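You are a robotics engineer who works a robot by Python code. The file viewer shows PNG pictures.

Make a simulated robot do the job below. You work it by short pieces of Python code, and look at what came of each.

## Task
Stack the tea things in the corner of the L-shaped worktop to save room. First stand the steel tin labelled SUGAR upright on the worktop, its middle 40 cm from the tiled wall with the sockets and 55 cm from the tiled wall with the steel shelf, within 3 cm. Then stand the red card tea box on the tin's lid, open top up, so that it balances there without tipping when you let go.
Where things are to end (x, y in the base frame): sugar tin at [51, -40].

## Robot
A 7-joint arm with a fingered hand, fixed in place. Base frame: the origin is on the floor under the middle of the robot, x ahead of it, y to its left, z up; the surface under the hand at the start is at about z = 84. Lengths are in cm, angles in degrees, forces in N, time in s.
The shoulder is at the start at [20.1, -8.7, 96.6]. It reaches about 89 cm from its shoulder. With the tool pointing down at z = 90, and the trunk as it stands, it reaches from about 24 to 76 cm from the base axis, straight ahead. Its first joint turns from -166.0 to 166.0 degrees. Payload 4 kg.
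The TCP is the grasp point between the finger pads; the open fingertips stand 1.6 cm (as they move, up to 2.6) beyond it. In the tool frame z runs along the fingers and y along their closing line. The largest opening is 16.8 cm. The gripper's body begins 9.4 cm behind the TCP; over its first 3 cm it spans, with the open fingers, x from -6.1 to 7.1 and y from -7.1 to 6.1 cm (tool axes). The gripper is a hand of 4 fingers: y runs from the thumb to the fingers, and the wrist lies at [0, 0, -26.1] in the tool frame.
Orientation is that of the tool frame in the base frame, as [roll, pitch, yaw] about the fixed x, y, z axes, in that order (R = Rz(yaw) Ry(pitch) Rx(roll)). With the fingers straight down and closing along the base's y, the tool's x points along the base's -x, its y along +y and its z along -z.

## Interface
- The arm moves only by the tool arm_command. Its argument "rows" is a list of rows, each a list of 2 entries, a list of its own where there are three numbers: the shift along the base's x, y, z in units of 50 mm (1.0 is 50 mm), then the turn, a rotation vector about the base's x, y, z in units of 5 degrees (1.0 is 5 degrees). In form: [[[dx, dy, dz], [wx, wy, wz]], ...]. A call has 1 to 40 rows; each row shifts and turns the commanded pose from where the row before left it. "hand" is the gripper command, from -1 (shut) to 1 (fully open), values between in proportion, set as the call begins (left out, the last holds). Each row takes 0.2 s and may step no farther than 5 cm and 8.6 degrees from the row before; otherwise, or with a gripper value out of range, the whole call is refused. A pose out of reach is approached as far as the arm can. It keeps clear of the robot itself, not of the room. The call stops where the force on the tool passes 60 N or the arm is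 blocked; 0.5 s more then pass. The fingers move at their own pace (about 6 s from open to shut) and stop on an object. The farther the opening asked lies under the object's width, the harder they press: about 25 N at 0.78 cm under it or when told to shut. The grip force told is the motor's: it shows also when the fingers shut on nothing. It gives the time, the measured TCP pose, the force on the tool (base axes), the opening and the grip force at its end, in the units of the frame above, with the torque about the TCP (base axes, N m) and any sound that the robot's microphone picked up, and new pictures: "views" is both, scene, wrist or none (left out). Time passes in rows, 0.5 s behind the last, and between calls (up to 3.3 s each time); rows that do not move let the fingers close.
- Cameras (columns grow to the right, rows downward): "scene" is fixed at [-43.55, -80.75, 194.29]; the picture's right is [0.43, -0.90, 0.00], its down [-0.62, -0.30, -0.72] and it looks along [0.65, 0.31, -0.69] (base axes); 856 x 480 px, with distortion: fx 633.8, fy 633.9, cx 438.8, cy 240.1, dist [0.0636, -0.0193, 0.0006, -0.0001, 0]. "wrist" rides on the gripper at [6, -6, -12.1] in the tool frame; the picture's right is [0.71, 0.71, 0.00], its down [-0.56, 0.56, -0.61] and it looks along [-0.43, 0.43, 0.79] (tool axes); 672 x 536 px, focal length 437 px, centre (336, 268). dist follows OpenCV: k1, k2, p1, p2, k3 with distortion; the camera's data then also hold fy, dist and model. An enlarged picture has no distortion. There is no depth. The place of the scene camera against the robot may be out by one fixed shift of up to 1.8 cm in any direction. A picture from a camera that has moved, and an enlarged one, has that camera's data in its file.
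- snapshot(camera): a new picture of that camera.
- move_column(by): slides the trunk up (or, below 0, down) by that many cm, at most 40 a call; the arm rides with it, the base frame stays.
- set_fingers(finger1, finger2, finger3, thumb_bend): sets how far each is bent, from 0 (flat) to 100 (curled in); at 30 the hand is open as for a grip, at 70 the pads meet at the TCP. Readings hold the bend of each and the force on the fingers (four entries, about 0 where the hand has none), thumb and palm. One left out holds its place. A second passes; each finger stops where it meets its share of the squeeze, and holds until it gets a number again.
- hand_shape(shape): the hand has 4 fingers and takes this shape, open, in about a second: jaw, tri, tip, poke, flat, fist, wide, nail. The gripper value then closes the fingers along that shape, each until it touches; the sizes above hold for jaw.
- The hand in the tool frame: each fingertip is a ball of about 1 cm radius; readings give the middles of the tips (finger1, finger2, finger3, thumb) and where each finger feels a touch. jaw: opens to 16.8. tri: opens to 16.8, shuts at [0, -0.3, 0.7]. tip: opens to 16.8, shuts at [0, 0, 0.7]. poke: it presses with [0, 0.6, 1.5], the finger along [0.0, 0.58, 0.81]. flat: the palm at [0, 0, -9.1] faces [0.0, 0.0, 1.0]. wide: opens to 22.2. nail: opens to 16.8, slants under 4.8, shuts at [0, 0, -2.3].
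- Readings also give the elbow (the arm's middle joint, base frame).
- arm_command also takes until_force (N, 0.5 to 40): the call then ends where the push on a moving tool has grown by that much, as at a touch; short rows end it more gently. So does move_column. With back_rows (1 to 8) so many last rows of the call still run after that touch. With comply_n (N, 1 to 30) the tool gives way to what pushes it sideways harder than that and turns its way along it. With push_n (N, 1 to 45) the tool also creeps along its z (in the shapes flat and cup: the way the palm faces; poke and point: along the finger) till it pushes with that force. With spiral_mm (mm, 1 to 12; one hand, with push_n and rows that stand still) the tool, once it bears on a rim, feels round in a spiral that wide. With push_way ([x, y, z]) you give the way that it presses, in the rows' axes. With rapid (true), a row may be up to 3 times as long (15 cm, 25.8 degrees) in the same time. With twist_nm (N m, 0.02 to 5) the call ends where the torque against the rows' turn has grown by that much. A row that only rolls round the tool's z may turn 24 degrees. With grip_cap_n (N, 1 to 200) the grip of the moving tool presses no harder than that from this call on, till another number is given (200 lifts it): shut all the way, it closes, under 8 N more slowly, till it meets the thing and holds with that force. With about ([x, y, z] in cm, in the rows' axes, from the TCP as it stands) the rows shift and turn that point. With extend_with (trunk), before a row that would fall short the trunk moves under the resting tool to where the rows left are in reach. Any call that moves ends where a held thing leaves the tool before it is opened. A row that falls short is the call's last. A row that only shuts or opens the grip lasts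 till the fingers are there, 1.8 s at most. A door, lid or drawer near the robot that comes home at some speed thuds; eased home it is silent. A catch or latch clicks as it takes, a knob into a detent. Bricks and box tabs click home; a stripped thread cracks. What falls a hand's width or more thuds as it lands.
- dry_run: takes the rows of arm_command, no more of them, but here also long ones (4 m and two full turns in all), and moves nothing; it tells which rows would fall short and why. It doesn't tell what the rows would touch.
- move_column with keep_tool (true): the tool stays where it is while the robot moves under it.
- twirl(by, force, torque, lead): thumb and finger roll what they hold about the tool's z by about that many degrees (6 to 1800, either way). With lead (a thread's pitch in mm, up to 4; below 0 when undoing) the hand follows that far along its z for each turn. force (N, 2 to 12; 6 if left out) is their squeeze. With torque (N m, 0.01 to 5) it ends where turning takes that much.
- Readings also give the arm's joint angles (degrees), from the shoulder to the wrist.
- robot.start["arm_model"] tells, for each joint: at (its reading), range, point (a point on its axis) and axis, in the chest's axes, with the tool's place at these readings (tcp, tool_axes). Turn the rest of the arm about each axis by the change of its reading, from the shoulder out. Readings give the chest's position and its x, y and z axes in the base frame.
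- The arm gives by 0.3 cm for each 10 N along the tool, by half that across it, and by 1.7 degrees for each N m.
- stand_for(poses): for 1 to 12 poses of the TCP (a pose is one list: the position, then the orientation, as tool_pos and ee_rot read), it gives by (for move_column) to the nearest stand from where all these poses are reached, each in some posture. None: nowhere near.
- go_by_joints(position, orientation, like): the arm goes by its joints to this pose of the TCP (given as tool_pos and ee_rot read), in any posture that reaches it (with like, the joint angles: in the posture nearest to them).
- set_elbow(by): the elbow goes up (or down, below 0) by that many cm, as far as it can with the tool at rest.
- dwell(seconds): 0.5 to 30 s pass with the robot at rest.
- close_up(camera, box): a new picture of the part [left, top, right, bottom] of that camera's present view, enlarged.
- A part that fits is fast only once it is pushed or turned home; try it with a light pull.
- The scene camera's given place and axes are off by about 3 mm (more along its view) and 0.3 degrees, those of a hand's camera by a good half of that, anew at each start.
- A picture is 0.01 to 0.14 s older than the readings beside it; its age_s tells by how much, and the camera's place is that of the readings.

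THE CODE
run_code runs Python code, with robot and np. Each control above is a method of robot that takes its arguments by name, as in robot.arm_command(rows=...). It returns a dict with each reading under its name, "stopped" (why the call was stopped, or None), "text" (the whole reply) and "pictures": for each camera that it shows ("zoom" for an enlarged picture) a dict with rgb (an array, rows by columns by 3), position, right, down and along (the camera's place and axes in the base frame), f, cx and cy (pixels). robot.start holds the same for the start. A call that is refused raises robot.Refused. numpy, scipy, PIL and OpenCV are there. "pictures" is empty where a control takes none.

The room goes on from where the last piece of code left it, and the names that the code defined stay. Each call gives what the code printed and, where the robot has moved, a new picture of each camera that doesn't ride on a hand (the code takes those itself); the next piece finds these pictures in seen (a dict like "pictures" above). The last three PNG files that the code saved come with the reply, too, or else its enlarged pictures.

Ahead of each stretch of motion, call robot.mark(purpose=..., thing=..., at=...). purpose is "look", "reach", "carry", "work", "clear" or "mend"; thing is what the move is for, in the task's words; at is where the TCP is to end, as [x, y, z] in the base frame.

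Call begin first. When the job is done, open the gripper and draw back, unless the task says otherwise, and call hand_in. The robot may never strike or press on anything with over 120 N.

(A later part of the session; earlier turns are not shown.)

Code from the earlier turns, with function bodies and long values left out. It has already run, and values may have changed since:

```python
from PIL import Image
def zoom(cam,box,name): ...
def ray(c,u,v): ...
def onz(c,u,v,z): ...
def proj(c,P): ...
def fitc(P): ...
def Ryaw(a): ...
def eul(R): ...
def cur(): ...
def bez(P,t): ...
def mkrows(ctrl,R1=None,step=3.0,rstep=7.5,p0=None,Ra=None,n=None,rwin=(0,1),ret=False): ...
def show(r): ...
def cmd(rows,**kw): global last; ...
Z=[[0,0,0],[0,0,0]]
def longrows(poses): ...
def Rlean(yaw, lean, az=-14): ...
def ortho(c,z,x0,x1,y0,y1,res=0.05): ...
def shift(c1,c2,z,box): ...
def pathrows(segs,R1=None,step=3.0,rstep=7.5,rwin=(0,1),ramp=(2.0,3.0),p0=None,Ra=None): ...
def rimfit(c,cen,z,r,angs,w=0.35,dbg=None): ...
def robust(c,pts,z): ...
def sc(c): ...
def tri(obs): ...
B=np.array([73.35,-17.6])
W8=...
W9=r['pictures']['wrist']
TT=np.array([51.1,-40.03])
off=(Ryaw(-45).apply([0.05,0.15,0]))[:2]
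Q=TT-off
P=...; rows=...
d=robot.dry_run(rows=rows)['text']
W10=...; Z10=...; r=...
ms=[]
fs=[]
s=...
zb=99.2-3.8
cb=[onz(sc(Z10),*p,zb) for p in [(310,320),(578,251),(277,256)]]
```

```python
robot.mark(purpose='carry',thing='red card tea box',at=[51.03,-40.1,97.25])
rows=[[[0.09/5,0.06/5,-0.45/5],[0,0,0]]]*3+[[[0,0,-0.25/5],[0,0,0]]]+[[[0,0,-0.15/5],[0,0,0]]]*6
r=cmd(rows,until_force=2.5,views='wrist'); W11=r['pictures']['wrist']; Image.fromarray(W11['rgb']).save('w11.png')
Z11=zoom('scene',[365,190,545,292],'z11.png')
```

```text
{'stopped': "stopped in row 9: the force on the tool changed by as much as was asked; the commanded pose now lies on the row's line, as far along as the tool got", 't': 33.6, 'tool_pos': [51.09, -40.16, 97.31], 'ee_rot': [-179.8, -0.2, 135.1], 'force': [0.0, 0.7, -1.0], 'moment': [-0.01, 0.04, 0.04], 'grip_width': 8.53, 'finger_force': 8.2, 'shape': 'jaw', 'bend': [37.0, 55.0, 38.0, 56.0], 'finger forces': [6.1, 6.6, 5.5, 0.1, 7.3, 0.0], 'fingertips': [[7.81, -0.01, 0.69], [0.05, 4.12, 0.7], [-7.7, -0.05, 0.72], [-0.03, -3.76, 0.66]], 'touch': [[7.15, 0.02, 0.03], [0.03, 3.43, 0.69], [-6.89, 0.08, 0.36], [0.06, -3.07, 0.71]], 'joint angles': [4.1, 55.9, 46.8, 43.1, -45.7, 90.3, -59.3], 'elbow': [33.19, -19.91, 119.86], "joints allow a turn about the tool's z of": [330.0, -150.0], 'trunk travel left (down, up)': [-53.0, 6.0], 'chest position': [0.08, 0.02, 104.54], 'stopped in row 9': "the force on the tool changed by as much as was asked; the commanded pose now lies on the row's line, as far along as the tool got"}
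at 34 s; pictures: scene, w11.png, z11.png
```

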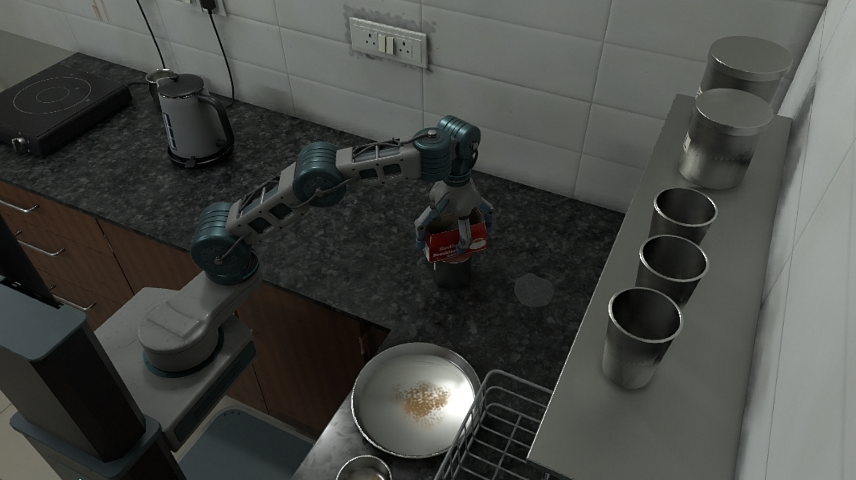

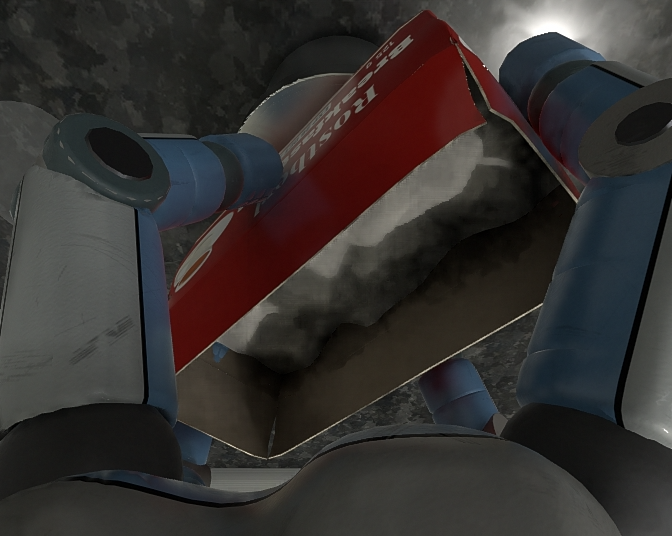

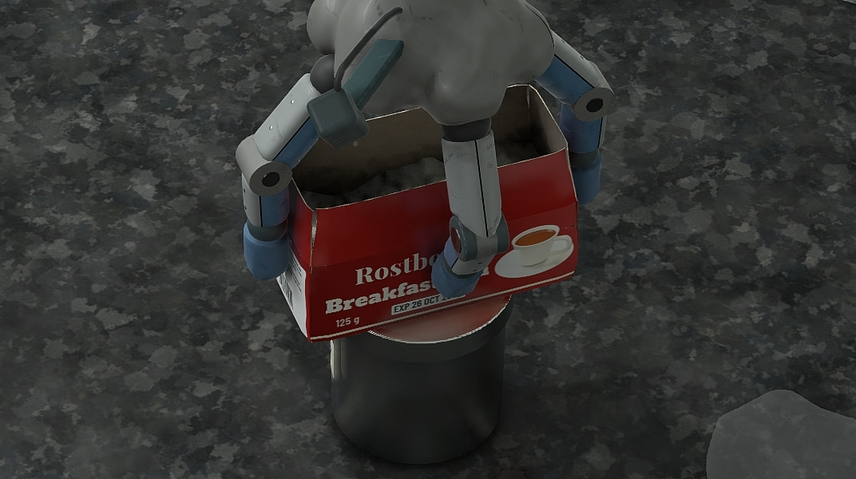

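```python
robot.mark(purpose='clear',thing='red card tea box',at=[51.09,-40.16,97.3])
r=cmd([Z]*6,hand=1,views='wrist'); W12=r['pictures']['wrist']; Image.fromarray(W12['rgb']).save('w12.png')
Z12=zoom('scene',[365,190,545,292],'z12.png')
```

```text
{'stopped': None, 't': 35.9, 'tool_pos': [51.1, -40.17, 97.29], 'ee_rot': [-179.8, -0.1, 135.1], 'force': [-0.6, -0.7, 0.6], 'mean force': [-0.17, -0.03, -0.11], 'moment': [0.0, 0.01, 0.04], 'grip_width': 16.76, 'finger_force': 0.1, 'shape': 'jaw', 'bend': [30.0, 30.0, 30.0, 30.0], 'finger forces': [0.1, 0.0, 0.1, 0.0, 0.0, 0.0], 'fingertips': [[9.28, 0.04, 0.71], [0.03, 9.37, 0.65], [-9.3, 0.09, 0.7], [0.02, -9.33, 0.71]], 'joint angles': [4.1, 55.9, 46.9, 43.0, -45.8, 90.3, -59.3], 'elbow': [33.33, -19.77, 119.8], "joints allow a turn about the tool's z of": [330.0, -150.0], 'trunk travel left (down, up)': [-53.0, 6.0], 'chest position': [0.07, 0.02, 104.55]}
at 36 s; pictures: scene, w12.png, z12.png
```

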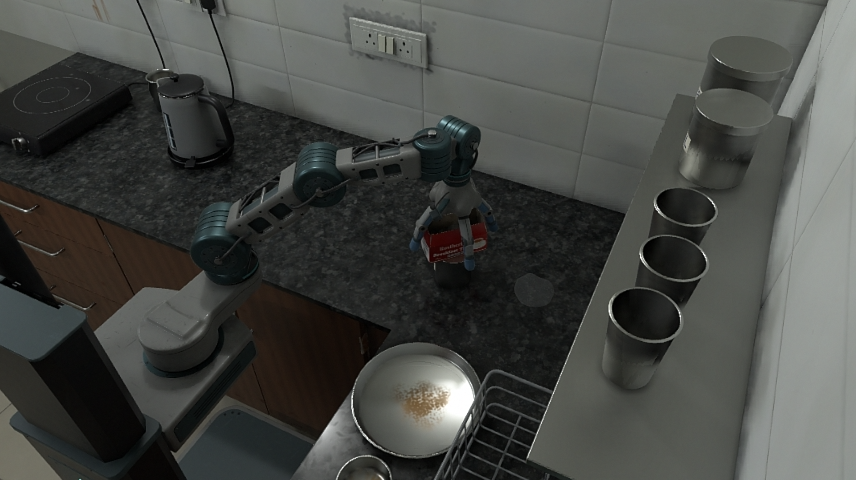

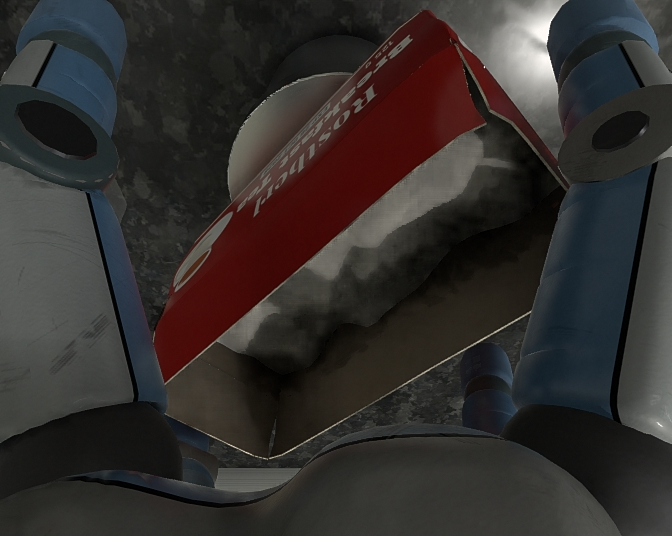

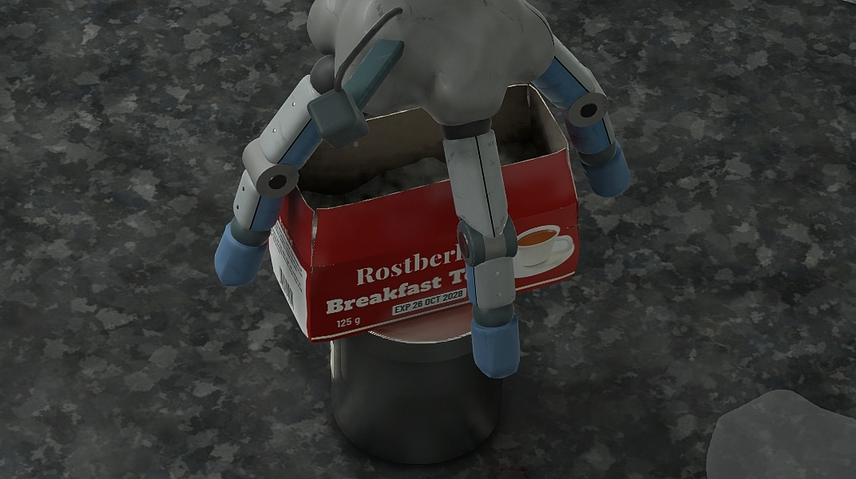

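```python
rows,P=pathrows([[[51.1,-40.17,105]],[[51.1,-40.17,110],[45,-32,113]]],step=3.0,ramp=(2.5,2.5)); print(P)
d=robot.dry_run(rows=rows)['text']; print(d)
if d.startswith('every'):
    robot.mark(purpose='clear',thing='red card tea box',at=[45,-32,113])
    r=cmd(rows,views='wrist'); W13=r['pictures']['wrist']; Image.fromarray(W13['rgb']).save('w13.png')
    Z13=zoom('scene',[365,190,545,292],'z13.png')
    print('tin foot',fitc(np.array([onz(sc(Z13),u,v,84.3) for u,v in [(333,415),(347,440),(378,458),(417,464),(453,457),(481,441),(497,419)]])))
```

```text
[[ 51.1  -40.17  97.29]
 [ 51.1  -40.17  97.86]
 [ 51.1  -40.17  99.56]
 [ 51.1  -40.17 102.39]
 [ 51.1  -40.17 105.22]
 [ 50.54 -39.42 107.85]
 [ 49.32 -37.79 109.81]
 [ 47.86 -35.83 111.23]
 [ 46.29 -33.73 112.3 ]
 [ 45.32 -32.43 112.84]
 [ 45.   -32.   113.  ]]
every row is in reach
fingertips at the last pose, as now bent (base frame): [[38.5, -25.3, 112.4], [51.7, -25.2, 112.4], [51.6, -38.5, 112.4], [38.4, -38.5, 112.5]]
{'stopped': None, 't': 38.5, 'tool_pos': [45.0, -31.98, 113.25], 'ee_rot': [-179.8, -0.1, 135.1], 'force': [-0.1, 1.0, 0.1], 'moment': [0.01, -0.02, -0.03], 'grip_width': 16.76, 'finger_force': 0.1, 'shape': 'jaw', 'bend': [30.0, 30.0, 30.0, 30.0], 'finger forces': [0.0, 0.0, 0.0, 0.0, 0.0, 0.0], 'fingertips': [[9.28, 0.04, 0.71], [-0.06, 9.34, 0.72], [-9.3, 0.09, 0.7], [0.02, -9.33, 0.71]], 'joint angles': [37.4, 2.8, 6.4, 72.5, -0.8, 101.2, -84.4], 'elbow': [24.01, -14.37, 130.03], "joints allow a turn about the tool's z of": [270.0, -100.0], 'trunk travel left (down, up)': [-53.0, 6.0], 'chest position': [0.08, 0.03, 104.56]}
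tin foot (array([ 51.2 , -39.88]), np.float64(4.280085186769633), np.float64(0.03538419191510077))
at 39 s; pictures: scene, w13.png, z13.png
```

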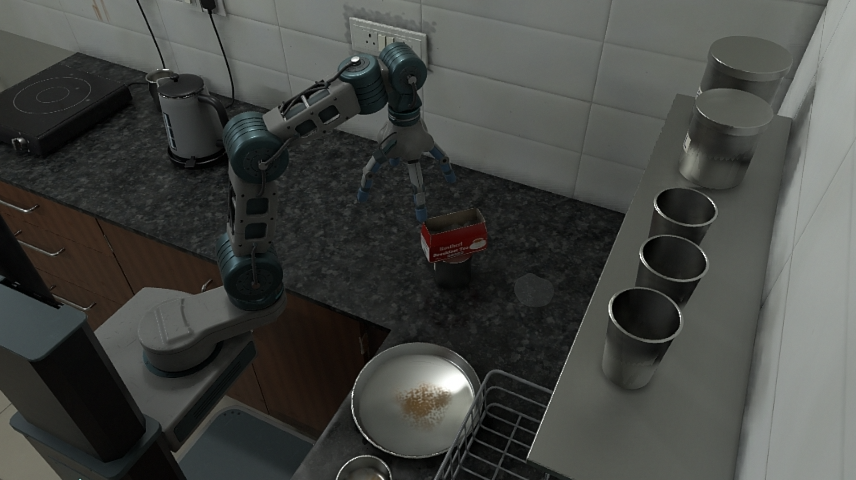

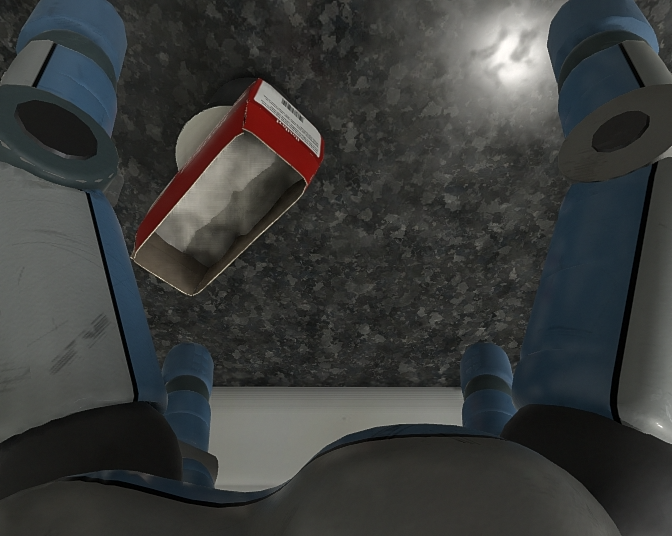

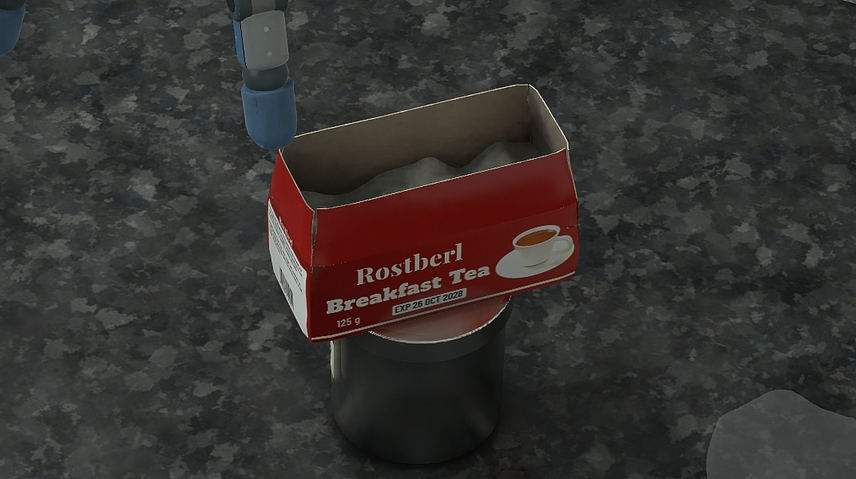

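Request:
hand_in()

```text
Handed in.
```

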